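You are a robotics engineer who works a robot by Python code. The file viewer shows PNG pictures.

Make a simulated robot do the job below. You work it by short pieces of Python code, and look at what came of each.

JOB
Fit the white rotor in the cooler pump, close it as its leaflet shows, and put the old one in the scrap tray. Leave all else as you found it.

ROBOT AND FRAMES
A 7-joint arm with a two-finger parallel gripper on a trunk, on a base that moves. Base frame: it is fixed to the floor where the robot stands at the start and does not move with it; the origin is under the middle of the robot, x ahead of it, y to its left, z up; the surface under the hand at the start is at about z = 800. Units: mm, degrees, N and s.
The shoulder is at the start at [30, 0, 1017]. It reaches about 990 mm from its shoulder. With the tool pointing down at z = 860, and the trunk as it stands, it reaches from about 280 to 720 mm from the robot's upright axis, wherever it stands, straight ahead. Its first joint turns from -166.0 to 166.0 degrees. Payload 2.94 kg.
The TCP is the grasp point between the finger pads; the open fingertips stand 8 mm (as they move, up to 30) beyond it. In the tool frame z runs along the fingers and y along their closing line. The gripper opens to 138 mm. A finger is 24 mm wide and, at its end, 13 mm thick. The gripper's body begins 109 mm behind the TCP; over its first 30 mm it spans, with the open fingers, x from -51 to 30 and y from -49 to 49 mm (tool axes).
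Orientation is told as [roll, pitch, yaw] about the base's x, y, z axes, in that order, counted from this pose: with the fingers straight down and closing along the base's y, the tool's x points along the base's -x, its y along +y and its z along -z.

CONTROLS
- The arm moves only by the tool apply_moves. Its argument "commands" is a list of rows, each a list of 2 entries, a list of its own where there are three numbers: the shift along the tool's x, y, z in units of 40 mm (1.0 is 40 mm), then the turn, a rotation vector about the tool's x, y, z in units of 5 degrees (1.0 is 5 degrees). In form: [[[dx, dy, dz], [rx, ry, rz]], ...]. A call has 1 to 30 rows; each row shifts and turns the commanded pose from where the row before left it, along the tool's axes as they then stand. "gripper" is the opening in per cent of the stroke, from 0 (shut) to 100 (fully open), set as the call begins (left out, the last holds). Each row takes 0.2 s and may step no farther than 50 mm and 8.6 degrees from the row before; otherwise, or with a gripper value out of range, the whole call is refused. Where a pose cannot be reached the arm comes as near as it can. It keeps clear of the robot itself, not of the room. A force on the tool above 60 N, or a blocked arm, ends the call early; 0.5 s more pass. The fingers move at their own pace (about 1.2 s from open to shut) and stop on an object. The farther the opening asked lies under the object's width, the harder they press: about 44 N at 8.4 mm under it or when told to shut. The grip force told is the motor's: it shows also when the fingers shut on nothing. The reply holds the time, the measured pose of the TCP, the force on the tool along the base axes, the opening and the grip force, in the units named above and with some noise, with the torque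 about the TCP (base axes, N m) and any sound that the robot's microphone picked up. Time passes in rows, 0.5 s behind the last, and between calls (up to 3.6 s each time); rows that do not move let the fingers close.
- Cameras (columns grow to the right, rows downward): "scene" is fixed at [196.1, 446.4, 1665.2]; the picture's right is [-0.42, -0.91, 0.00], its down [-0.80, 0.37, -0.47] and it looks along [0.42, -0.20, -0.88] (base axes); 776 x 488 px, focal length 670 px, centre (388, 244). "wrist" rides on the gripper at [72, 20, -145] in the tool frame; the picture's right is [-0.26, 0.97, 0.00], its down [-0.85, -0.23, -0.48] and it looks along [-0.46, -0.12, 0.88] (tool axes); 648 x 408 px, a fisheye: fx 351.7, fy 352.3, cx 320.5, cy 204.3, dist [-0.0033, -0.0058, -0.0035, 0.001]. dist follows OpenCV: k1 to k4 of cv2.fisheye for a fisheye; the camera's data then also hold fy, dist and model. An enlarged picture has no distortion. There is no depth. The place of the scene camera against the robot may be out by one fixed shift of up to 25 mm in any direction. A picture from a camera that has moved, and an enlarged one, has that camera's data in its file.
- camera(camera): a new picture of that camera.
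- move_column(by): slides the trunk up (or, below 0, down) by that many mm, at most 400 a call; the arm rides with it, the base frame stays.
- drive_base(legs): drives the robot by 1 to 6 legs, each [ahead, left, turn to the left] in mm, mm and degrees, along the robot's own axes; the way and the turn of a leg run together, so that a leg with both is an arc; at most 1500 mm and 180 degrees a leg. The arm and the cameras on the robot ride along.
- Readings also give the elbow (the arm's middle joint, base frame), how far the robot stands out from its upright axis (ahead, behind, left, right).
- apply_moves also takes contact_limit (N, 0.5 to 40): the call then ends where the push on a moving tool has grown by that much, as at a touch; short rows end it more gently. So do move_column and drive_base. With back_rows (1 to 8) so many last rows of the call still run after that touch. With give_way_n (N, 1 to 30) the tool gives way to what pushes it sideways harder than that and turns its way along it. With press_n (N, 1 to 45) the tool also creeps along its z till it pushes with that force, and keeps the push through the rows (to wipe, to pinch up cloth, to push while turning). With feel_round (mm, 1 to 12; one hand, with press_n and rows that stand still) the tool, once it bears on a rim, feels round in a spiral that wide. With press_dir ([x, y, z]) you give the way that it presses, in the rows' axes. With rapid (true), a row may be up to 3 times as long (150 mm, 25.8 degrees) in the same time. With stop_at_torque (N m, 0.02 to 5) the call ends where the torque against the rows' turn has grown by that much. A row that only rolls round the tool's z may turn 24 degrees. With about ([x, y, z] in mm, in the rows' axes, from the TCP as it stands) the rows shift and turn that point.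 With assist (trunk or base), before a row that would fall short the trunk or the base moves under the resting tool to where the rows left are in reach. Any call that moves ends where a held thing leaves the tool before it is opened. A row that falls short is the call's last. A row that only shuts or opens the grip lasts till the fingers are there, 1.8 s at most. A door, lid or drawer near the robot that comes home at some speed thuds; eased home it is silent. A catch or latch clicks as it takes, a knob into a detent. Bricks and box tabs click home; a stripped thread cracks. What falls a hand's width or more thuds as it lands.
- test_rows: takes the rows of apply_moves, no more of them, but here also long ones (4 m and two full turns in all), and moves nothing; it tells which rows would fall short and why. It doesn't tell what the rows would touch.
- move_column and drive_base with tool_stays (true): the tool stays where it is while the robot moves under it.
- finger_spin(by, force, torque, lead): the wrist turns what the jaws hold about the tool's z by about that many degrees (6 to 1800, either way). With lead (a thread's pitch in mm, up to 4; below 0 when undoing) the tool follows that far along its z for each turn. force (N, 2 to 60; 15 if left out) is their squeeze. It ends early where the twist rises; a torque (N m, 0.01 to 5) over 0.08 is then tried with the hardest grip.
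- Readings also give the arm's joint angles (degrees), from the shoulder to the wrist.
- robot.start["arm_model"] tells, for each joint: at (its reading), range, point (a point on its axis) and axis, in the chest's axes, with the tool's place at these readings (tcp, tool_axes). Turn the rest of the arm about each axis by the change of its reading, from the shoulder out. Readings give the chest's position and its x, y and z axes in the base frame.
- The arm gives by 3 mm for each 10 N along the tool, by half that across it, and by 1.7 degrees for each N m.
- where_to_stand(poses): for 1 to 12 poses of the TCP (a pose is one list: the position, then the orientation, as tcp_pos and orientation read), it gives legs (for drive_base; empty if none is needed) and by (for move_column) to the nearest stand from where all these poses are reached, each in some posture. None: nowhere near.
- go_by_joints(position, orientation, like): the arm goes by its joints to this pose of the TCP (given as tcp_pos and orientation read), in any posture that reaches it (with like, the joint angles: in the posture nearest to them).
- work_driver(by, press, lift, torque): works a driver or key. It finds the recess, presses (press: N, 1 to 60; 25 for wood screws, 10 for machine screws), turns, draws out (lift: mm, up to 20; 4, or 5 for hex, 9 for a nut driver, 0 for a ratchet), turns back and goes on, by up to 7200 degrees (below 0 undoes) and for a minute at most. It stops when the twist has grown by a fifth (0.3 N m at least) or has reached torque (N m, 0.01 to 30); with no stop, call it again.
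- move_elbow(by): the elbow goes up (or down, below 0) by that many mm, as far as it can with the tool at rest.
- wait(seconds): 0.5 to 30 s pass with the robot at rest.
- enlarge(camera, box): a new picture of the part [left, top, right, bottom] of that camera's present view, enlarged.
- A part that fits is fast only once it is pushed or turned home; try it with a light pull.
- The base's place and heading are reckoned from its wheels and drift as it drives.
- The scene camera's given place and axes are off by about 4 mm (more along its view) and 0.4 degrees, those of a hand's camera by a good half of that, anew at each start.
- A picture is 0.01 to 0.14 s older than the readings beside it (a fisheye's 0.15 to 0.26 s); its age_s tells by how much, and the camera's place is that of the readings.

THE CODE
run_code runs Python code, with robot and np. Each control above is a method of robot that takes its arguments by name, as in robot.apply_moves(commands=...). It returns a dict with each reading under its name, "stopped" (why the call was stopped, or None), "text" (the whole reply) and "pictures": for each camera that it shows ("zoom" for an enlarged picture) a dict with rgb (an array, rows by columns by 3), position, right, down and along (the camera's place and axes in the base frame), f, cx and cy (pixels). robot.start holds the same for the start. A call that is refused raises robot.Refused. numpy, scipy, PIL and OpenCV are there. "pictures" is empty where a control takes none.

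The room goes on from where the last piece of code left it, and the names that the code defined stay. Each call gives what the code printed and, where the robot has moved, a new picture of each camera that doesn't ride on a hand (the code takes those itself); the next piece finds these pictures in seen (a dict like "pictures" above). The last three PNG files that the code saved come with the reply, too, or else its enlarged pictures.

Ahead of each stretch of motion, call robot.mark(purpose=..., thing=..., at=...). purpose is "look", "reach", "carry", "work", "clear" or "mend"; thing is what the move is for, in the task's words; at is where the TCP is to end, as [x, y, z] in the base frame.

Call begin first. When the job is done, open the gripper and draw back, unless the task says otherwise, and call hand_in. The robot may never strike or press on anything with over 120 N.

Request:
begin()

```text
The code runs in /workdir/runs/start0.
time_s: 0.0
tcp_pos: [432.2, 134.2, 1030.9]
orientation: [-0.1, 0.0, 0.0]
ft_force: [-0.3, 0.6, 0.2]
ft_torque: [-0.02, 0.0, 0.01]
grip_width: 138.2
gripper_force: 0.1
joint angles: [-18.2, 7.1, 0.3, 99.6, 0.0, 73.3, 18.5]
elbow: [105.5, 27.6, 1370.7]
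trunk travel left (down, up): [-238.0, 216.0]
robot x, y, heading: [0.5, 2.0, -0.1]
stands out: [483.0, 283.0, 283.0, 283.0]
chest position: [-0.3, 0.2, 1017.4]
chest axes: [[1.0, 0.0, 0.0], [0.0, 1.0, 0.0], [0.0, 0.0, 1.0]]
at 0 s; pictures: scene
```

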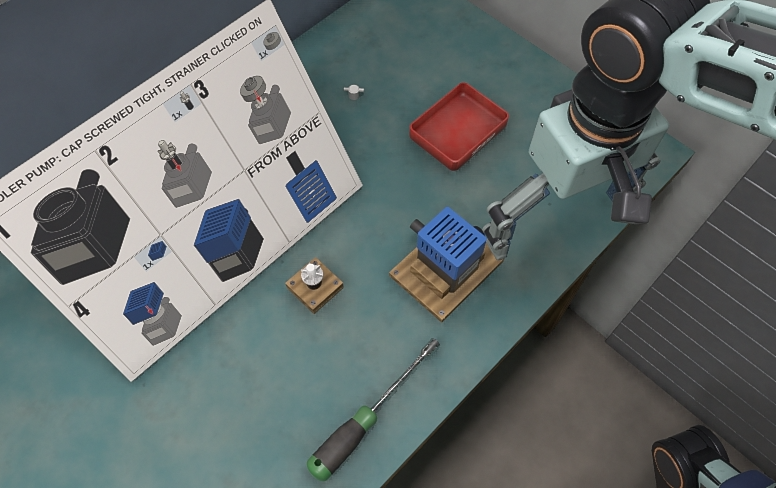

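```python
from PIL import Image
import cv2
print(robot.start.keys())
print(robot.start['arm_model'])
def sv(p,n):
    Image.fromarray(p['rgb']).save(n)
r=robot.enlarge(camera='scene',box=[0,0,380,390]); sv(r['pictures']['zoom'],'a.png'); print(r['text'])
r=robot.enlarge(camera='scene',box=[380,190,520,330]); sv(r['pictures']['zoom'],'b.png')
r=robot.camera(camera='wrist'); sv(r['pictures']['wrist'],'c.png'); print({k:v for k,v in r['pictures']['wrist'].items() if k!='rgb'})
```

```text
dict_keys(['stopped', 'text', 'time_s', 'tcp_pos', 'orientation', 'ft_force', 'ft_torque', 'grip_width', 'gripper_force', 'joint angles', 'elbow', 'trunk travel left (down, up)', 'robot x, y, heading', 'stands out', 'chest position', 'chest axes', 'pictures', 'arm_model'])
{'at': [-18.21, 7.13, 0.28, 99.59, -0.04, 73.27, 18.5], 'range': [[-164.0, 164.0], [-84.0, 118.0], [-147.0, 147.0], [2.0, 147.0], [-164.0, 164.0], [-115.0, 115.0], [-172.0, 172.0]], 'point': [[30.0, 0.0, -140.0], [30.0, 0.0, 0.0], [42.7, 4.2, 107.2], [104.7, 24.7, 353.0], [215.7, 61.9, 353.5], [431.9, 134.1, 285.0], [431.9, 134.1, 215.0]], 'axis': [[0.0, 0.0, -1.0], [-0.3124, 0.9499, 0.0], [0.118, 0.0388, 0.9923], [-0.317, 0.9484, 0.0006], [0.9083, 0.3038, -0.2878], [-0.3172, 0.9484, 0.0], [0.0001, 0.0, -1.0]], 'slides': [False, False, False, False, False, False, False], 'tcp': [431.9, 134.2, 13.0], 'tool_axes': [[-1.0, 0.0001, -0.0001], [0.0001, 1.0, 0.0], [0.0001, 0.0, -1.0]]}
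1.25 times; it has an f, cx and cy of its own
{'position': array([ 360.4,  152.7, 1176. ]), 'right': array([ 2.614e-01,  9.653e-01, -1.000e-04]), 'down': array([ 0.8491, -0.23  ,  0.4756]), 'along': array([ 0.459 , -0.1245, -0.8797]), 'f': 351.7, 'cx': 320.5, 'cy': 204.3, 'fy': 352.3, 'dist': array([-0.0033, -0.0058, -0.0035,  0.001 ]), 'model': 'fisheye', 'age_s': 0.178}
at 0 s; pictures: a.png, b.png, c.png
```

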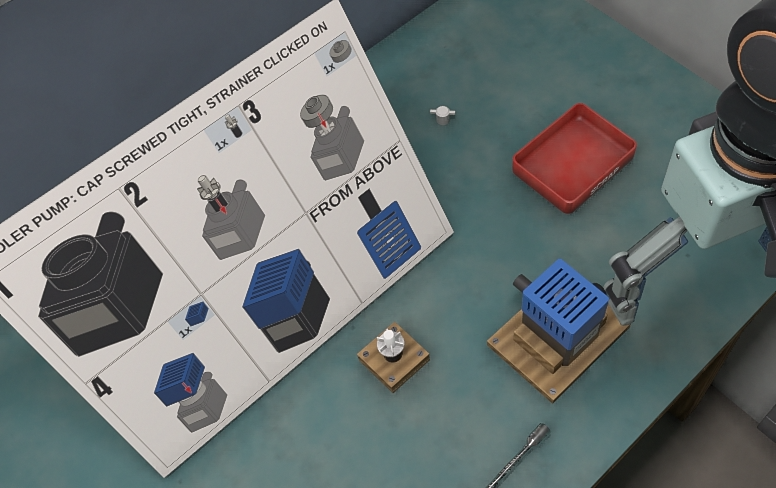

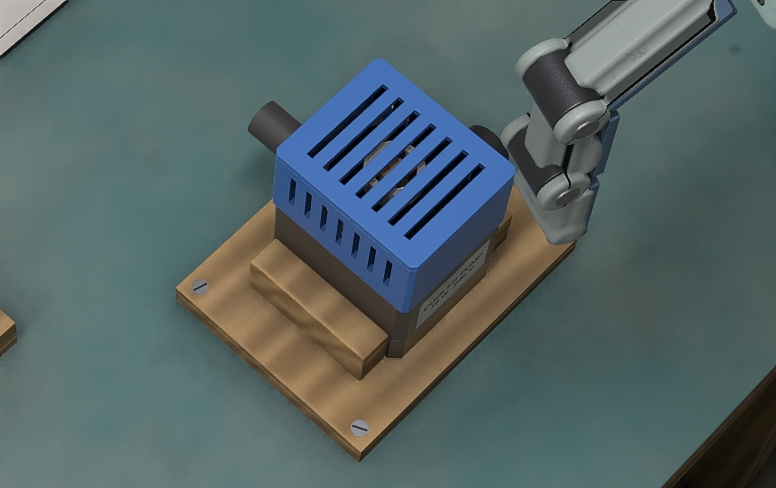

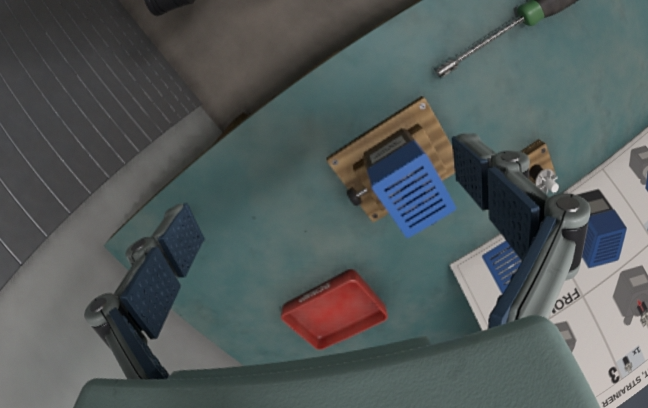

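```python
for n,b in (('a',[0,130,190,300]),('b',[130,20,330,220]),('c',[100,130,370,380])):
    r=robot.enlarge(camera='scene',box=b); sv(r['pictures']['zoom'],n+'.png'); print(r['text'])
```

```text
2.87 times; it has an f, cx and cy of its own
2.44 times; it has an f, cx and cy of its own
1.95 times; it has an f, cx and cy of its own
at 0 s; pictures: a.png, b.png, c.png
```

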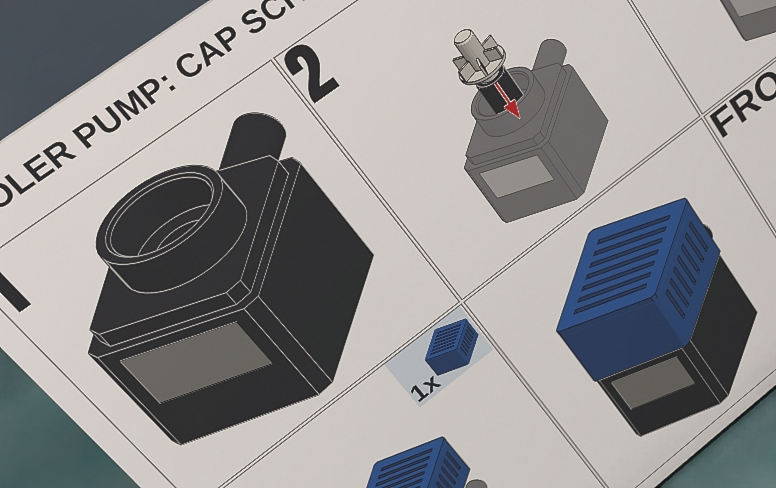

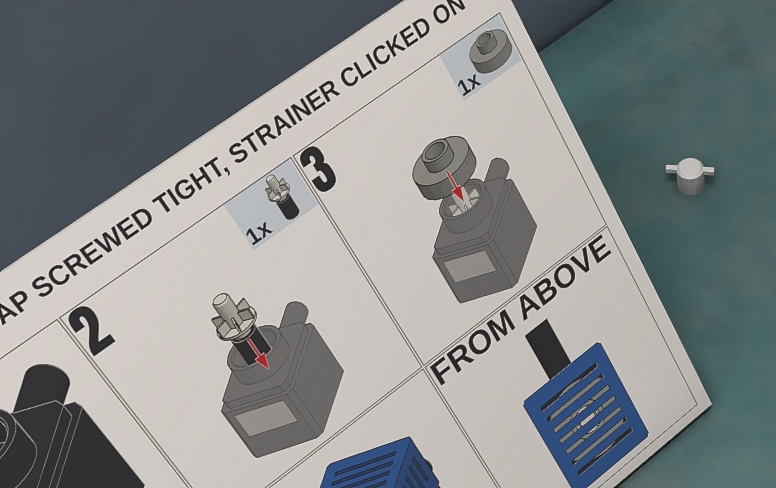

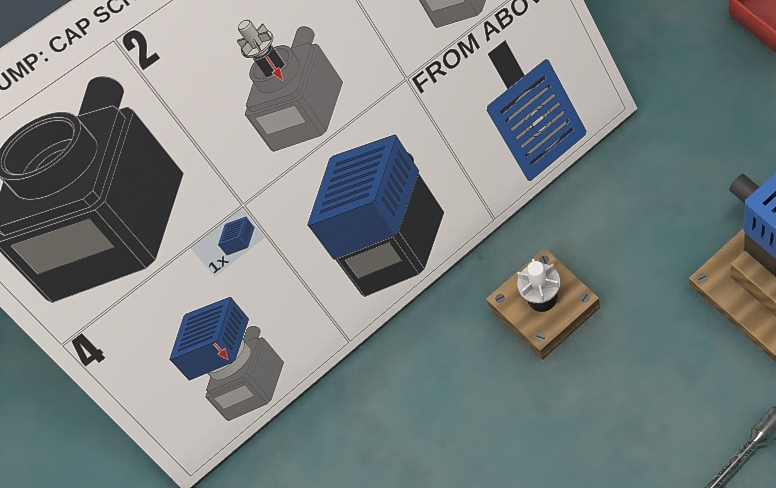

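```python
for n,b in (('a',[120,130,250,212]),('b',[200,65,330,147]),('c',[255,240,385,322])):
    r=robot.enlarge(camera='scene',box=b); sv(r['pictures']['zoom'],n+'.png'); print(r['text'])
```

```text
5.95 times; it has an f, cx and cy of its own
5.95 times; it has an f, cx and cy of its own
5.95 times; it has an f, cx and cy of its own
at 0 s; pictures: a.png, b.png, c.png
```

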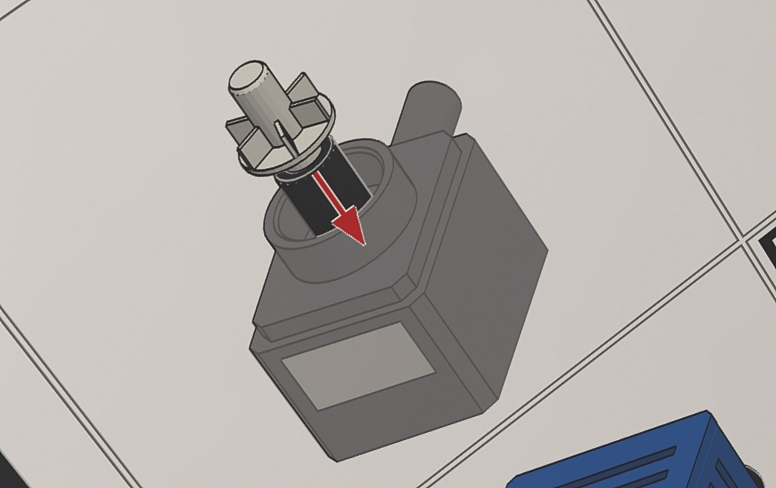

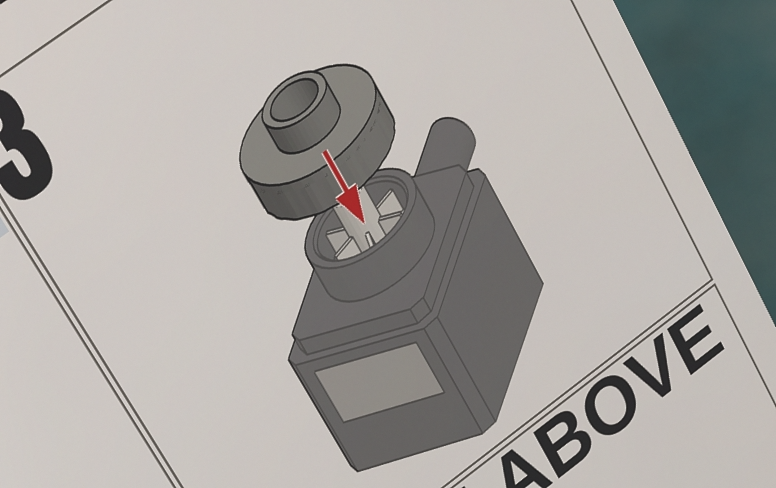

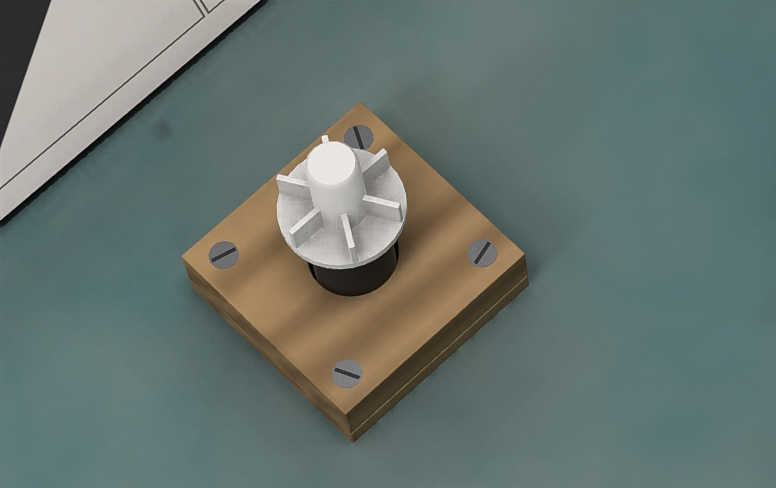

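```python
P={}
def zoom(cam,box,name,f=None):
    r=robot.enlarge(camera=cam,box=box); p=r['pictures']['zoom']; P[name]=p; sv(p,(f or name)+'.png'); print(name,r['text'],{k:v for k,v in p.items() if k!='rgb'},p['rgb'].shape); return p
zoom('scene',[385,205,515,287],'s_pump')
zoom('wrist',[320,90,480,245],'w_pump')
zoom('scene',[90,270,220,352],'s_step4')
```

```text
s_pump 5.95 times; it has an f, cx and cy of its own {'position': array([ 196.1,  446.4, 1665.2]), 'right': array([-0.4209, -0.9071,  0.    ]), 'down': array([-0.8018,  0.3721, -0.4676]), 'along': array([ 0.4242, -0.1968, -0.8839]), 'f': 3989.6, 'cx': 19.0, 'cy': 232.1, 'age_s': 0.038} (488, 776, 3)
w_pump 3.61 times; it has an f, cx and cy of its own {'position': array([ 360.4,  152.7, 1176. ]), 'right': array([ 2.614e-01,  9.653e-01, -1.000e-04]), 'down': array([ 0.8491, -0.23  ,  0.4756]), 'along': array([ 0.459 , -0.1245, -0.8797]), 'f': 1271.2, 'cx': 1.5, 'cy': 475.4, 'age_s': 0.178} (648, 648, 3)
s_step4 5.95 times; it has an f, cx and cy of its own {'position': array([ 196.1,  446.4, 1665.2]), 'right': array([-0.4209, -0.9071,  0.    ]), 'down': array([-0.8018,  0.3721, -0.4676]), 'along': array([ 0.4242, -0.1968, -0.8839]), 'f': 3989.6, 'cx': 1774.6, 'cy': -154.7, 'age_s': 0.038} (488, 776, 3)
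at 0 s; pictures: s_pump.png, w_pump.png, s_step4.png
```

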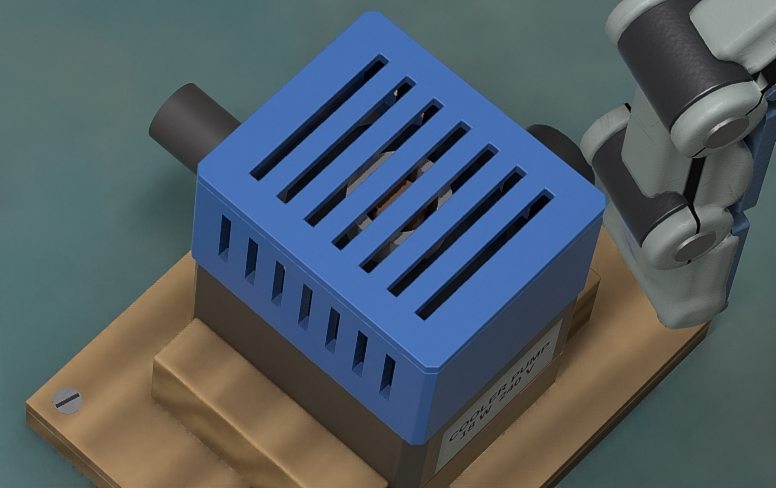

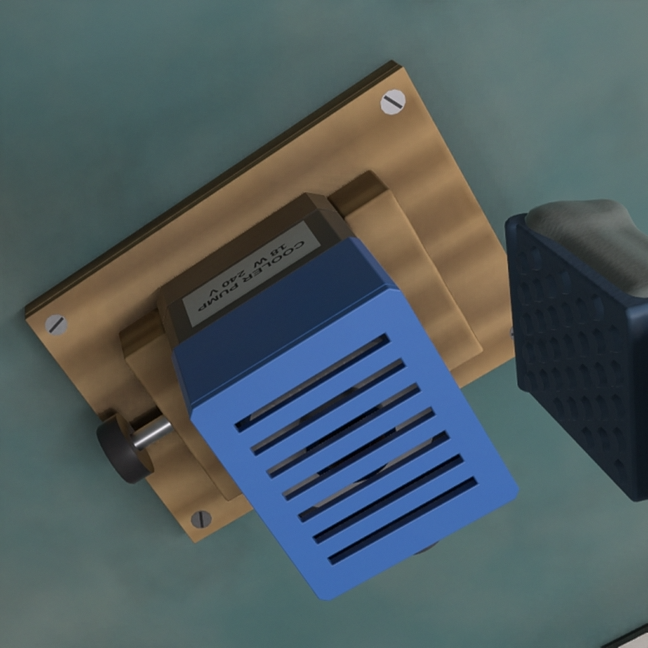

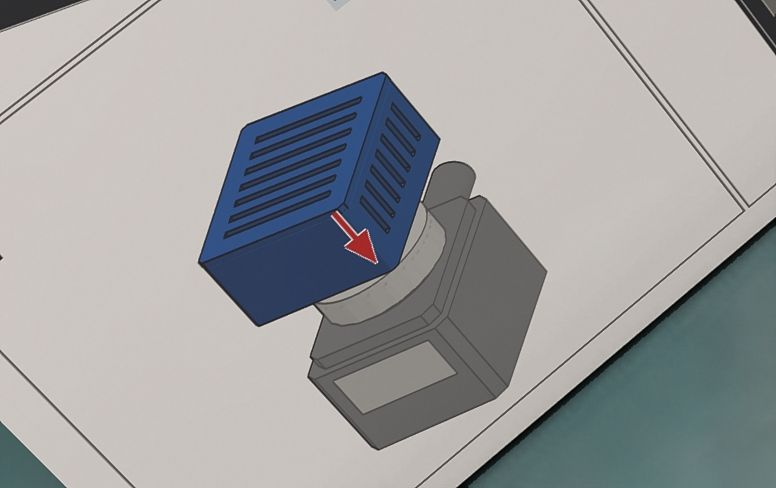

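```python
def ray(p,u,v):
    if p.get('model')=='fisheye':
        K=np.array([[p['f'],0,p['cx']],[0,p['fy'],p['cy']],[0,0,1.]])
        x,y=cv2.fisheye.undistortPoints(np.array([[[u,v]]],float),K,np.array(p['dist'],float))[0,0]
    else:
        x=(u-p['cx'])/p['f']; y=(v-p['cy'])/p['f']
    d=np.array(p['right'])*x+np.array(p['down'])*y+np.array(p['along'])
    return np.array(p['position'],float), d/np.linalg.norm(d)
def onz(p,u,v,z):
    o,d=ray(p,u,v); return o+d*(z-o[2])/d[2]
def tri(*obs):
    A=np.zeros((3,3));b=np.zeros(3);rs=[]
    for p,u,v in obs:
        o,d=ray(p,u,v);M=np.eye(3)-np.outer(d,d);A+=M;b+=M@o;rs.append((o,M))
    X=np.linalg.solve(A,b)
    return X,[np.round(M@(X-o),1) for o,M in rs]
def proj(p,X):
    d=np.array(X,float)-p['position']; x=d@p['right'];y=d@p['down'];z=d@p['along']
    if p.get('model')=='fisheye':
        r=np.hypot(x,y);th=np.arctan2(r,z);k=p['dist'];td=th*(1+k[0]*th**2+k[1]*th**4+k[2]*th**6+k[3]*th**8)
        return np.array([p['cx']+p['f']*td*x/r,p['cy']+p['fy']*td*y/r])
    return np.array([p['cx']+p['f']*x/z,p['cy']+p['f']*y/z])
np.set_printoptions(precision=2,suppress=True)
S=P['s_pump'];W=P['w_pump']
for a,b in (((372,9),(322,604)),((609,204),(189,411)),((432,373),(396,286)),((194,169),(522,495)),((66,401),(393,102))):
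    print(tri((S,*a),(W,*b)))
zoom('wrist',[270,240,400,370],'w_tray')
zoom('scene',[395,80,525,172],'s_tray')
zoom('wrist',[490,125,590,225],'w_rotor')
```

```text
(array([576.74, 182.71, 893.43]), [array([-5.9,  2.9, -4. ]), array([ 5.9, -2.9,  4. ])])
(array([506.16, 160.33, 902.94]), [array([-6.7,  1.4, -3.3]), array([ 6.7, -1.4,  3.3])])
(array([486.77, 212.85, 903.12]), [array([-6.5,  0.5, -2.7]), array([ 6.5, -0.5,  2.7])])
(array([554.36, 237.09, 897.34]), [array([-6.5,  2.1, -3.7]), array([ 6.5, -2.1,  3.7])])
(array([510.54, 255.36, 812.85]), [array([-42.5, -13.4, -15.3]), array([42.5, 13.4, 15.3])])
w_tray 4.42 times; it has an f, cx and cy of its own {'position': array([ 360.4,  152.7, 1176. ]), 'right': array([ 0.26,  0.97, -0.  ]), 'down': array([ 0.85, -0.23,  0.48]), 'along': array([ 0.46, -0.12, -0.88]), 'f': 1552.9, 'cx': 252.0, 'cy': -158.3, 'age_s': 0.178} (648, 648, 3)
s_tray 5.30 times; it has an f, cx and cy of its own {'position': array([ 196.1,  446.4, 1665.2]), 'right': array([-0.42, -0.91,  0.  ]), 'down': array([-0.8 ,  0.37, -0.47]), 'along': array([ 0.42, -0.2 , -0.88]), 'f': 3556.0, 'cx': 6.1, 'cy': 869.9, 'age_s': 0.038} (488, 776, 3)
w_rotor 3.93 times; it has an f, cx and cy of its own {'position': array([ 360.4,  152.7, 1176. ]), 'right': array([ 0.26,  0.97, -0.  ]), 'down': array([ 0.85, -0.23,  0.48]), 'along': array([ 0.46, -0.12, -0.88]), 'f': 1381.3, 'cx': -724.7, 'cy': 473.8, 'age_s': 0.178} (648, 648, 3)
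at 0 s; pictures: w_tray.png, s_tray.png, w_rotor.png
```

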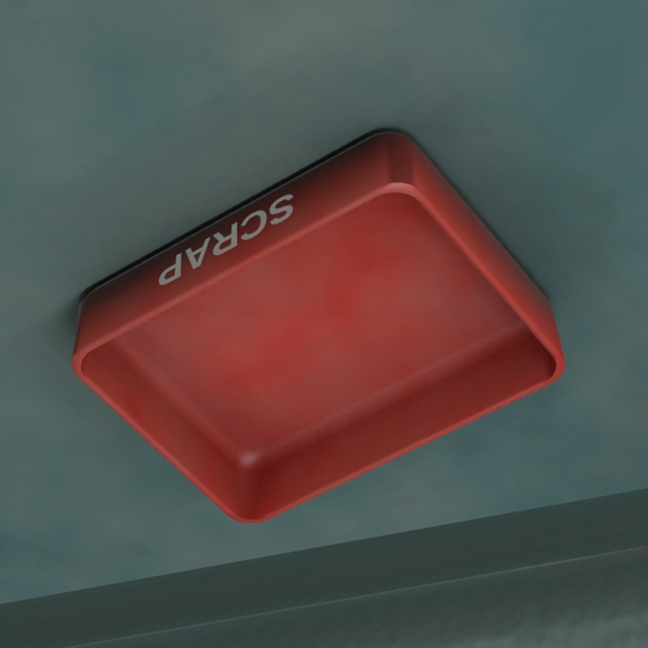

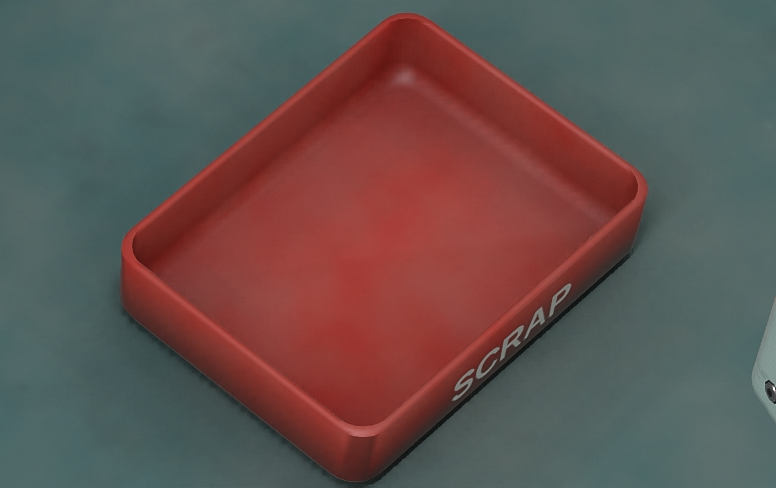

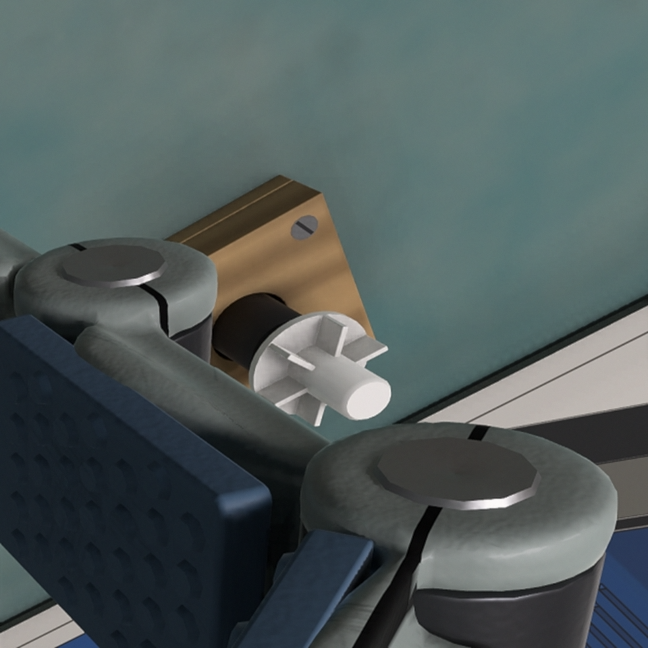

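```python
import io,contextlib
def zq(cam,box,name,save=True):
    r=robot.enlarge(camera=cam,box=box); p=r['pictures']['zoom']; P[name]=p
    if save: sv(p,name+'.png')
    return p
zq('scene',[380,190,520,330],'s_pump2',False); zq('scene',[255,240,385,322],'s_rotor',False)
P['s0']=robot.start['pictures']['scene']
P['w0']=robot.camera(camera='wrist')['pictures']['wrist']
from scipy.optimize import least_squares
from scipy.spatial.transform import Rotation as Rot
cor=[('s_pump',(372,9),'w_pump',(322,604)),('s_pump',(609,204),'w_pump',(189,411)),('s_pump',(432,373),'w_pump',(396,286)),('s_pump',(194,169),'w_pump',(522,495)),
('s_pump2',(359.5,428),'w_pump',(393,102)),('s_rotor',(331,162),'w_rotor',(369,399)),('s_rotor',(347,374),'w_rotor',(305,227)),
('s_pump',(728,132),'w_rotor',(458,468)),('s_pump',(695,247),'w_rotor',(113,263))]
def shifted(p,s):
    q=dict(p);q['position']=np.array(p['position'])+s;return q
base=P['s0']['position']-P['w0']['position'];base/=np.linalg.norm(base)
for k in (-15,0,15):
    def res(s):
        o=[]
        for a,pa,b,pb in cor:
            o1,d1=ray(shifted(P[a],s),*pa);o2,d2=ray(P[b],*pb);n=np.cross(d1,d2);o.append((o1-o2)@n/np.linalg.norm(n))
        return np.r_[o,(s@base-k)*10,s*0.02]
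    r=least_squares(res,np.zeros(3));print(r.x,r.fun)
    for a,pa,b,pb in cor: print('  ',tri((shifted(P[a],r.x),*pa),(P[b],*pb))[0])
zq('scene',[470,100,690,280],'g1'); zq('wrist',[60,180,260,400],'g2'); zq('wrist',[430,110,620,340],'g3')
```

```text
[ -7.58  -1.2  -20.03] [-0.36  0.12 -0.52  0.04  0.01  0.87  0.2  -0.08 -0.28  0.   -0.15 -0.02
 -0.4 ]
   [565.83 184.95 896.03]
   [500.79 161.81 896.97]
   [481.83 214.3  896.28]
   [545.73 238.19 896.85]
   [463.84 238.4  812.5 ]
   [573.95 376.87 864.85]
   [547.04 389.03 817.64]
   [ 420.34  214.78 1098.13]
   [ 420.46  213.9  1058.48]
[-12.03   6.38  -7.87] [-0.37  0.12 -0.53  0.04  0.01  0.89  0.21 -0.09 -0.29 -0.   -0.24  0.13
 -0.16]
   [571.15 185.78 888.77]
   [504.43 162.04 889.74]
   [484.97 215.89 889.03]
   [550.53 240.41 889.62]
   [466.52 240.62 803.08]
   [579.48 382.68 856.79]
   [551.87 395.15 808.36]
   [ 421.89  216.39 1096.11]
   [ 422.01  215.48 1055.43]
[-16.49  13.96   4.29] [-0.38  0.12 -0.55  0.04  0.01  0.92  0.21 -0.09 -0.3  -0.   -0.33  0.28
  0.09]
   [576.48 186.62 881.51]
   [508.07 162.28 882.51]
   [488.12 217.49 881.78]
   [555.33 242.63 882.38]
   [469.2  242.84 793.66]
   [585.01 388.49 848.73]
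   [556.71 401.28 799.07]
   [ 423.44  218.   1094.09]
   [ 423.57  217.07 1052.39]
at 0 s; pictures: g1.png, g2.png, g3.png
```

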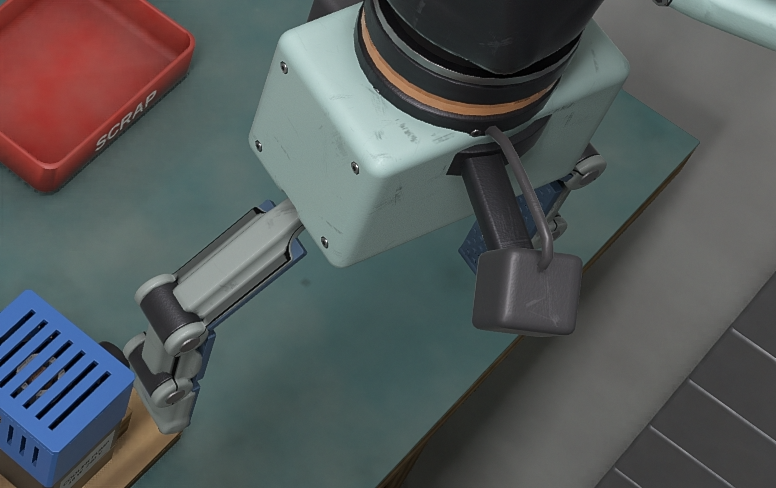

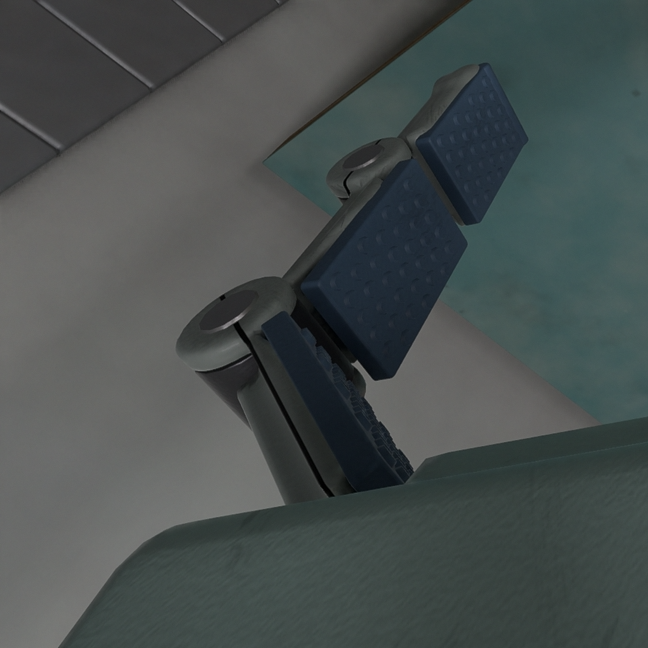

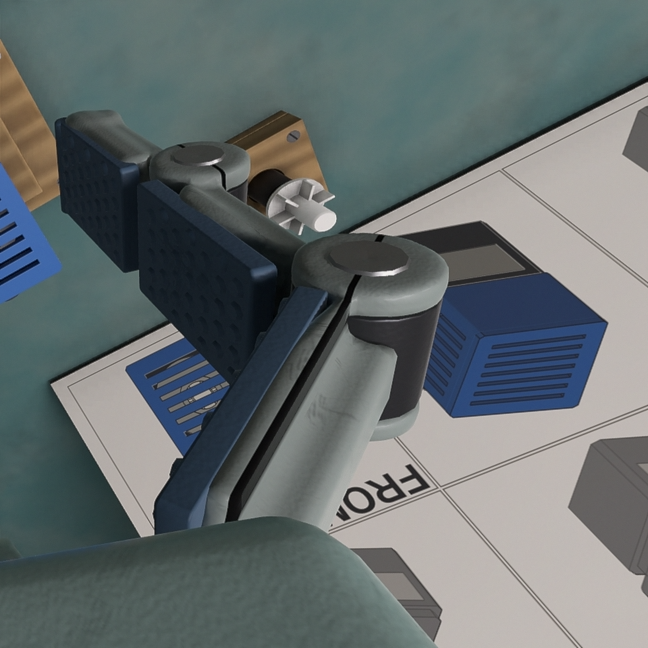

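```python
SH=np.array([-7.58,-1.2,-20.03])
def projv(p,X):
    d=X-np.array(p['position']); x=d@p['right'];y=d@p['down'];z=d@p['along']
    if p.get('model')=='fisheye':
        r=np.hypot(x,y)+1e-9;th=np.arctan2(r,z);k=p['dist'];td=th*(1+k[0]*th**2+k[1]*th**4+k[2]*th**6+k[3]*th**8)
        return np.stack([p['cx']+p['f']*td*x/r,p['cy']+p['fy']*td*y/r],-1)
    return np.stack([p['cx']+p['f']*x/z,p['cy']+p['f']*y/z],-1)
def plan(p,z,x0,x1,y0,y1,s,name,grid=50):
    xs=np.arange(x1,x0,-1/s);ys=np.arange(y1,y0,-1/s)
    X=np.stack(list(np.meshgrid(xs,ys,indexing='ij'))+[np.full((len(xs),len(ys)),float(z))],-1)
    uv=projv(p,X).astype(np.float32)
    im=cv2.remap(p['rgb'],uv[...,0],uv[...,1],cv2.INTER_CUBIC)
    if grid:
        for x in np.arange(np.ceil(x0/grid)*grid,x1,grid):
            r=int(round((x1-x)*s));cv2.line(im,(0,r),(im.shape[1],r),(255,255,0),1);cv2.putText(im,'%d'%x,(2,r-2),0,.4,(255,255,0))
        for y in np.arange(np.ceil(y0/grid)*grid,y1,grid):
            c=int(round((y1-y)*s));cv2.line(im,(c,0),(c,im.shape[0]),(255,255,0),1);cv2.putText(im,'%d'%y,(c+2,12),0,.4,(255,255,0))
    if name: Image.fromarray(im).save(name)
    return im
s0=shifted(P['s0'],SH)
plan(s0,800,300,900,-200,600,1.2,'a.png')
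print(onz(s0,133,380,800),onz(s0,363,186,800))
print(tri((s0,363,186),(P['w0'],450,263)))
print('FROM F',tri((s0,251,174),(P['w0'],577,295)))
St=shifted(P['s_tray'],SH)
for a,b in (((358,430),(398,187)),((644,180),(76,366)),((405,14),(250,521)),((124,245),(562,372))): print(tri((St,*a),(P['w_tray'],*b)))
zq('scene',[320,70,390,114],'b')
```

```text
[552.61 638.38 800.  ] [698.83 249.64 800.  ]
(array([695.2 , 251.25, 803.26]), [array([-1.1,  0.7, -0.8]), array([ 1.1, -0.7,  0.8])])
FROM F (array([707.56, 400.67, 917.73]), [array([ 1.1, -0.7,  0.8]), array([-1.1,  0.7, -0.8])])
(array([668.78, 113.66, 821.31]), [array([-0.1,  0.1, -0.1]), array([ 0.1, -0.1,  0.1])])
(array([707.74,   1.09, 827.77]), [array([-0.2,  0.6, -0.4]), array([ 0.2, -0.6,  0.4])])
(array([792.65,  34.29, 826.86]), [array([-0.2,  0.6, -0.5]), array([ 0.2, -0.6,  0.5])])
(array([750.4 , 147.4 , 827.26]), [array([-0.2,  0.3, -0.2]), array([ 0.2, -0.3,  0.2])])
at 0 s; pictures: a.png, b.png
```

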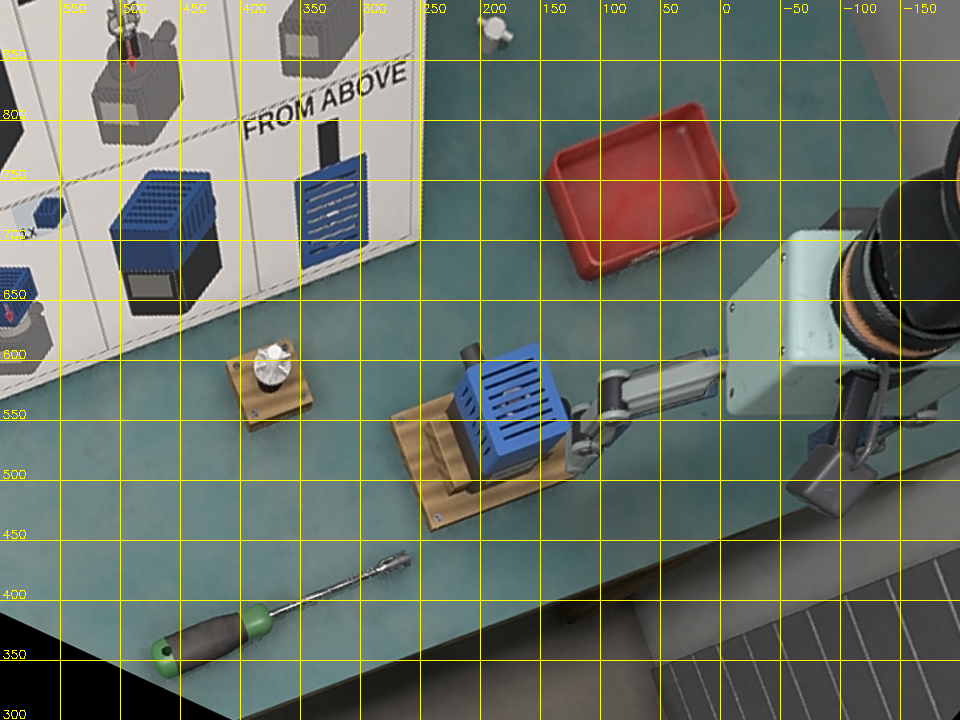

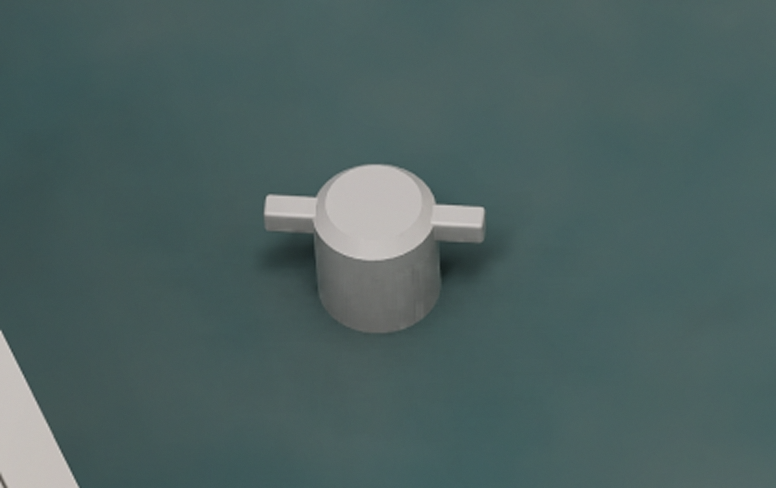

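```python
R0=np.diag([-1.,1,-1])
def Rof(o): return Rot.from_euler('xyz',o,degrees=True).as_matrix()@R0
last=robot.start
def show(r):
    global last
    last=r
    print('t',r.get('time_s'),'tcp',r['tcp_pos'],'ori',r['orientation'],'F',r['ft_force'],'T',r['ft_torque'],'w',r['grip_width'],'gf',r['gripper_force'],'stop',r['stopped'])
    print('  q',r['joint angles'],'base',r['robot x, y, heading'],'chest',r['chest position'])
    ex=[l for l in r['text'].split('\n') if l.split(':')[0] not in ('time_s','tcp_pos','orientation','ft_force','ft_torque','grip_width','gripper_force','joint angles','elbow','trunk travel left (down, up)','robot x, y, heading','stands out','chest position','chest axes')]
    if ex: print('  >>',ex)
    return r
def mkrows(pts,ori,speed=170,rspeed=35,blend=25,start=None,nmin=2,rspan=(0,1)):
    p0,o0=start if start is not None else (last['tcp_pos'],last['orientation'])
    pts=[np.array(p0,float)]+[np.array(p,float) for p in pts]
    path=[pts[0]]
    for i in range(1,len(pts)-1):
        a,b,c=pts[i-1:i+2];la=np.linalg.norm(b-a);lc=np.linalg.norm(c-b)
        A=b+(a-b)/la*min(blend,la/2);C=b+(c-b)/lc*min(blend,lc/2)
        for t in np.linspace(0,1,12): path.append((1-t)**2*A+2*t*(1-t)*b+t*t*C)
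    path.append(pts[-1]);path=np.array(path)
    s=np.r_[0,np.cumsum(np.linalg.norm(np.diff(path,axis=0),axis=1)+1e-9)]
    Ra=Rof(o0);Rb=Rof(ori);rv=Rot.from_matrix(Ra.T@Rb).as_rotvec()
    n=int(max(nmin,np.ceil(1.3*s[-1]/speed/0.2),np.ceil(1.3*np.degrees(np.linalg.norm(rv))/rspeed/0.2)))
    t=np.linspace(0,1,n+1);u=0.45*t+0.55*(3*t*t-2*t**3)
    rows=[];pp=pts[0];Rp=Ra
    for k in range(1,n+1):
        p=np.array([np.interp(u[k]*s[-1],s,path[:,j]) for j in range(3)])
        w=np.clip((u[k]-rspan[0])/(rspan[1]-rspan[0]),0,1)
        R=Ra@Rot.from_rotvec(rv*w).as_matrix()
        rows.append([(Rp.T@(p-pp)/40).tolist(),(np.degrees(Rot.from_matrix(Rp.T@R).as_rotvec())/5).tolist()])
        pp=p;Rp=R
    return rows
Z=[[0,0,0],[0,0,0]]
def go(pts,ori,width=None,speed=170,rspeed=35,blend=25,hold=0,nmin=2,rspan=(0,1),**kw):
    rows=mkrows(pts,ori,speed,rspeed,blend,nmin=nmin,rspan=rspan)+[Z]*hold
    if width is not None: kw['gripper']=width/138*100
    return show(robot.apply_moves(commands=rows,**kw))
YAW=20.3
for tg in ([523.5,199.8,960],[574,377,885],[730,74,880],[715,70,880],[565,55,840]):
    print(tg,robot.test_rows(commands=mkrows([tg],[0,0,YAW]))['text'])
robot.mark(purpose='reach',thing='strainer of the cooler pump',at=[523.5,199.8,905])
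r=go([[523.5,199.8,985],[523.5,199.8,955]],[0,0,YAW],width=80)
print(r['pictures'].keys())
P['w1']=robot.camera(camera='wrist')['pictures']['wrist'];sv(P['w1'],'w1.png')
```

```text
[523.5, 199.8, 960] every row is in reach
[574, 377, 885] every row is in reach
[730, 74, 880] every row is in reach
[715, 70, 880] every row is in reach
[565, 55, 840] every row is in reach
t 1.8 tcp [522.5, 199.6, 956.4] ori [-0.2, 0.0, 20.1] F [-0.5, 0.4, 0.4] T [0.02, -0.01, -0.02] w 80.2 gf 0.1 stop None
  q [-19.1, 26.8, 4.2, 84.4, -2.1, 68.9, 3.4] base [0.5, 2.0, -0.1] chest [-0.4, 0.2, 1017.4]
  >> ["joints allow a turn about the tool's z of: [210.0, -210.0]"]
dict_keys([])
at 2 s; pictures: scene, w1.png
```

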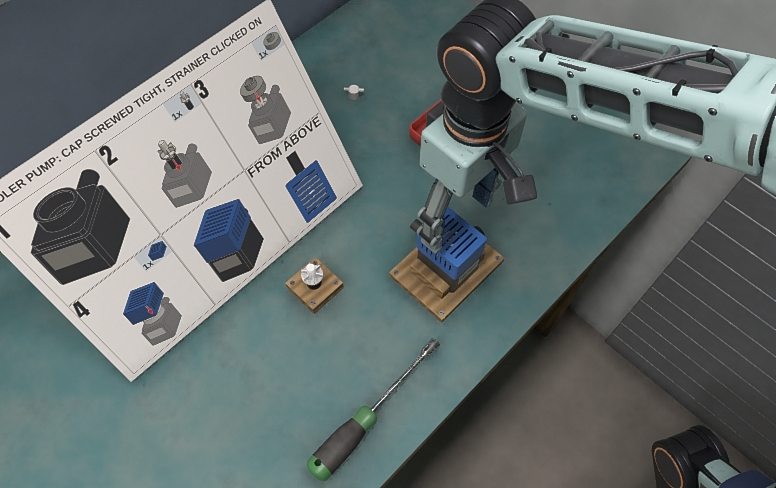

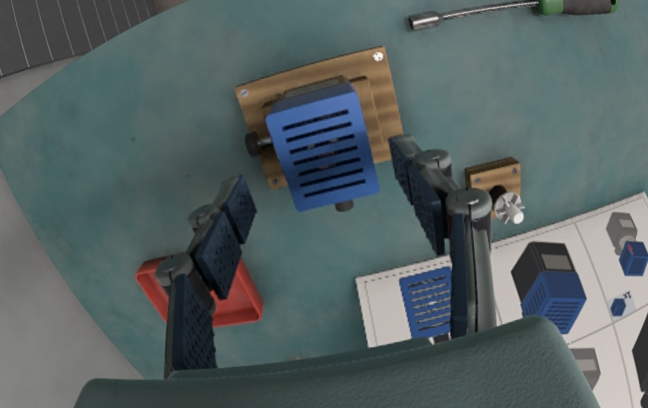

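```python
zq('wrist',[225,40,425,220],'w1_pump'); zq('wrist',[455,145,545,235],'w1_rotor'); zq('wrist',[170,110,470,300],'w1_fing')
print(P['w1_pump']['position'],P['w1']['position'],P['w1_rotor']['position'])
r=robot.camera(camera='wrist'); print(r.keys(), r['text'])
```

```text
[ 448.9  193.2 1101.9] [ 448.9  193.2 1101.9] [ 448.9  193.2 1101.9]
dict_keys(['stopped', 'text', 'taken', 'pictures']) taken
at 2 s; pictures: w1_pump.png, w1_rotor.png, w1_fing.png
```

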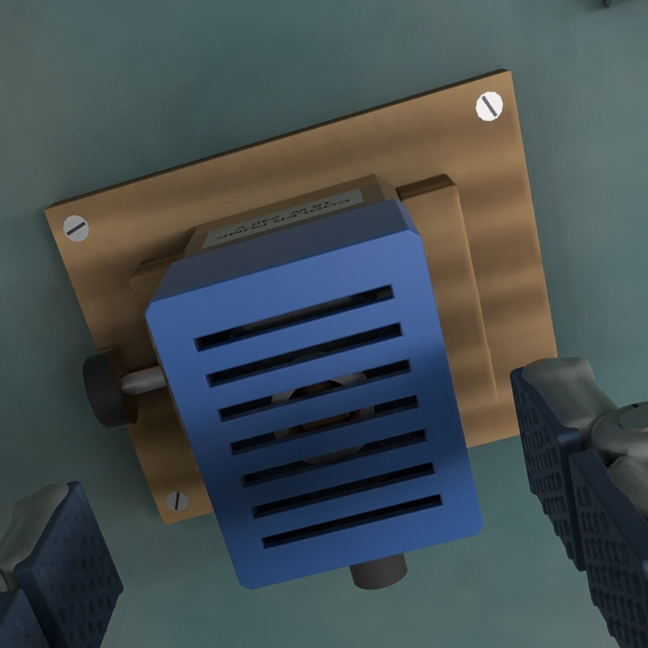

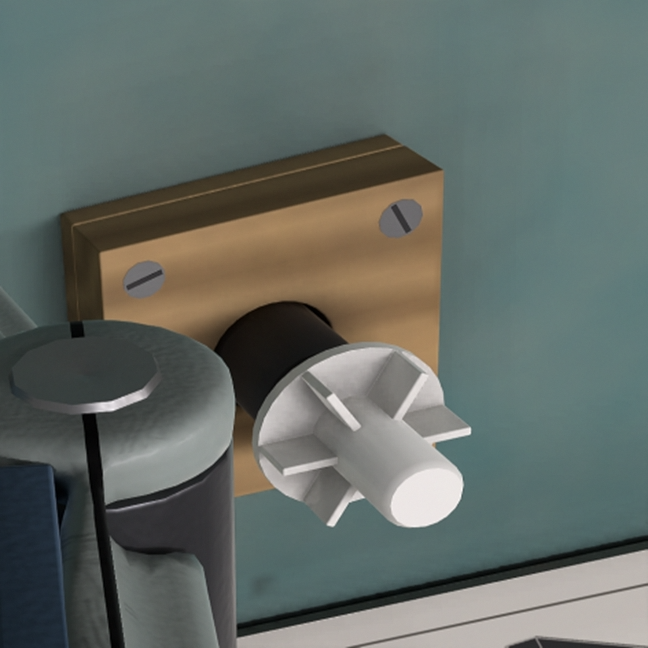

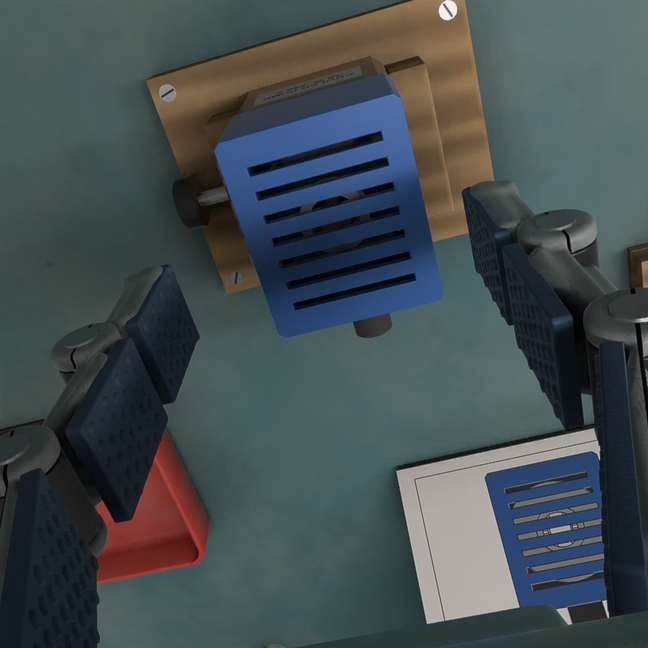

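```python
CAMP=np.array([72,20,-145.])
# camera axes in the tool frame, from the start picture
Rt0=Rof(robot.start['orientation'])
Ac=lambda p:np.array([p['right'],p['down'],p['along']]).T
RC=Rt0.T@Ac(P['w0']); print(RC.T, Rt0.T@(P['w0']['position']-robot.start['tcp_pos']))
Rt1=Rof(last['orientation']);print((Rt1.T@Ac(P['w1'])).T, Rt1.T@(P['w1']['position']-last['tcp_pos']))
OBS={
'sl_nr':[('w_pump',233,423),('w1_pump',193,338),('s_pump',555,196)],
'sl_nl':[('w_pump',386,333),('w1_pump',392,284),('s_pump',423,321)],
'sl_fr':[('w_pump',331,566),('w1_pump',264,549),('s_pump',380,53)],
'sl_fl':[('w_pump',480,484),('w1_pump',442,505),('s_pump',249,174)],
'sc_nl':[('w_pump',393,102),('w1_pump',489,106),('s_pump2',359.5,428)],
'sc_nr':[('w_pump',56,325),('w1_pump',76,228)],
'sc_fr':[('w_pump',201,519),('w1_pump',177,501)],
'rot':[('w_rotor',369,399),('w1_rotor',427,498),('s_rotor',331,162)],
'b_nl':[('w_rotor',305,227),('w1_rotor',401,218),('s_rotor',347,374)],
'b_nr':[('w1_rotor',144,279),('s_rotor',482,253)],
}
CAL=np.r_[SH,np.zeros(9)]
def corr(name,c=None,view=None):
    c=CAL if c is None else c
    p=P[name];q=dict(p);A=Ac(p)
    if name[0]=='s':
        pos=p['position']+c[:3];A=A@Rot.from_rotvec(np.radians(c[3:6])).as_matrix()
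    else:
        pos=p['position']+A@RC.T@c[6:9];A=A@Rot.from_rotvec(np.radians(c[9:12])).as_matrix()
        if view is not None:
            pos=pos+view[:3];A=Rot.from_rotvec(np.radians(view[3:])).as_matrix()@A
    q['position']=pos;q['right'],q['down'],q['along']=A.T;return q
PTS={}
def BA(extra=None):
    global CAL,VIEW
    keys=list(OBS);names=sorted({o[0] for k in keys for o in OBS[k]})
    vk=lambda n:tuple(P[n]['position'])
    views=sorted({vk(n) for n in names if n[0]=='w'})
    X0=[tri(*[(corr(n),u,v) for n,u,v in OBS[k]])[0] for k in keys]
    sig=np.r_[[15]*3,[.3]*3,[1.6]*3,[.18]*3]
    def res(x):
        c=x[:12];V=x[12:12+6*len(views)].reshape(-1,6);X=x[12+6*len(views):].reshape(-1,3)
        C={n:corr(n,c,V[views.index(vk(n))] if n[0]=='w' else None) for n in names}
        o=[c/sig,(V/np.array([.2,.2,.2,.04,.04,.04])).ravel()]
        for k,x_ in zip(keys,X):
            for n,u,v in OBS[k]: o.append((proj(C[n],x_)-[u,v])/0.9)
        if extra: o.append(extra(c,dict(zip(keys,X))))
        return np.concatenate(o)
    r=least_squares(res,np.r_[CAL,np.zeros(6*len(views)),np.ravel(X0)])
    CAL=r.x[:12];sd=np.sqrt(np.diag(np.linalg.inv(r.jac.T@r.jac)))
    print('cal',CAL,'\nsd',sd[:12],'cost',r.cost,len(r.fun),'max',abs(r.fun).max())
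    for k,x,s in zip(keys,r.x[12+6*len(views):].reshape(-1,3),sd[12+6*len(views):].reshape(-1,3)): PTS[k]=x;print(k,x,s)
def ex(c,X):
    z=[X[k][2] for k in('sl_nr','sl_nl','sl_fr','sl_fl')];z2=[X[k][2] for k in X if k.startswith('sc_')];z3=[X[k][2] for k in X if k.startswith('b_')]
    return np.r_[z-np.mean(z),z2-np.mean(z2),z3-np.mean(z3)]/0.1
BA(ex)
c=np.mean([PTS[k] for k in('sl_nr','sl_nl','sl_fr','sl_fl')],0);print('centre',c,(PTS['sc_nl']+PTS['sc_fr'])/2)
d=PTS['sc_nl']-PTS['sc_nr'];print(np.degrees(np.arctan2(-d[0],d[1])))
d=PTS['sl_fr']+PTS['sl_fl']-PTS['sl_nr']-PTS['sl_nl'];print(np.degrees(np.arctan2(d[1],d[0])))
def toolray(name,u,v,c=None):
    c=CAL if c is None else c
    p=P[name];o,d=ray(corr(name,c),u,v);Rt=Ac(p)@RC.T
    return CAMP+c[6:9],Rt.T@d
def ony(name,u,v,y,c=None):
    o,d=toolray(name,u,v,c);return o+d*(y-o[1])/d[1]
for n,u,v,y in (('w1_pump',511,371,40.1),('w1_pump',529,487,40.1),('w1_pump',79,483,-40.1),('w1_pump',123,590,-40.1),('g2',489,63,-69.1),('g2',528,140,-69.1),('w_pump',506,219,69.1),('w_pump',517,388,69.1)):
    print(n,ony(n,u,v,y),ony(n,u,v,y,np.zeros(12)))
```

```text
[[-0.26  0.97 -0.  ]
 [-0.85 -0.23 -0.48]
 [-0.46 -0.12  0.88]] [  71.8    18.25 -145.13]
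[[-0.26  0.97 -0.  ]
 [-0.85 -0.23 -0.48]
 [-0.46 -0.12  0.88]] [  71.32   18.78 -145.57]
cal [-13.85   6.04 -10.45  -0.08  -0.14   0.05   2.81   1.37  -0.14   0.19
   0.4    0.06] 
sd [3.39 4.02 3.72 0.22 0.25 0.15 1.18 1.37 1.59 0.13 0.14 0.14] cost 18.088063686841654 87 max 2.2105688599580597
sl_nr [506.53 176.05 892.3 ] [1.47 1.34 2.09]
sl_nl [491.99 215.87 892.3 ] [1.4  1.25 2.09]
sl_fr [554.61 193.95 892.3 ] [1.64 1.35 2.09]
sl_fl [539.8  233.7  892.31] [1.57 1.26 2.09]
sc_nl [462.27 244.63 807.12] [1.32 1.23 2.31]
sc_nr [503.06 135.56 807.12] [1.52 1.51 2.32]
sc_fr [583.79 165.91 807.12] [1.81 1.49 2.32]
rot [574.   385.39 861.57] [1.67 1.35 2.22]
b_nl [546.61 397.94 813.55] [1.58 1.36 2.39]
b_nr [561.43 358.24 813.54] [1.63 1.3  2.39]
centre [523.23 204.89 892.3 ] [523.03 205.27 807.12]
20.507218870509963
20.43394019454353
w1_pump [20.98 40.1   5.57] [ 9.92 40.1  28.03]
w1_pump [-0.56 40.1   9.18] [-15.21  40.1   32.93]
w1_pump [ 10.03 -40.1   35.72] [ 10.02 -40.1   27.21]
w1_pump [-14.56 -40.1   35.93] [-13.38 -40.1   27.21]
g2 [ 10.68 -69.1   15.69] [  9.74 -69.1   10.4 ]
g2 [-13.45 -69.1   15.28] [-13.64 -69.1    9.87]
w_pump [15.76 69.1   2.54] [ 9.33 69.1  11.13]
w_pump [-7.63 69.1   3.65] [-15.48  69.1   12.49]
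at 2 s; pictures: none, as the robot has not moved
```

```python
CAMP=np.array([71.56,18.5,-145.35])
zq('wrist',[180,165,270,255],'w1_fr'); zq('wrist',[378,122,468,212],'w1_fl'); zq('scene',[385,175,515,257],'s1_f')
```

```text
at 2 s; pictures: w1_fr.png, w1_fl.png, s1_f.png
```

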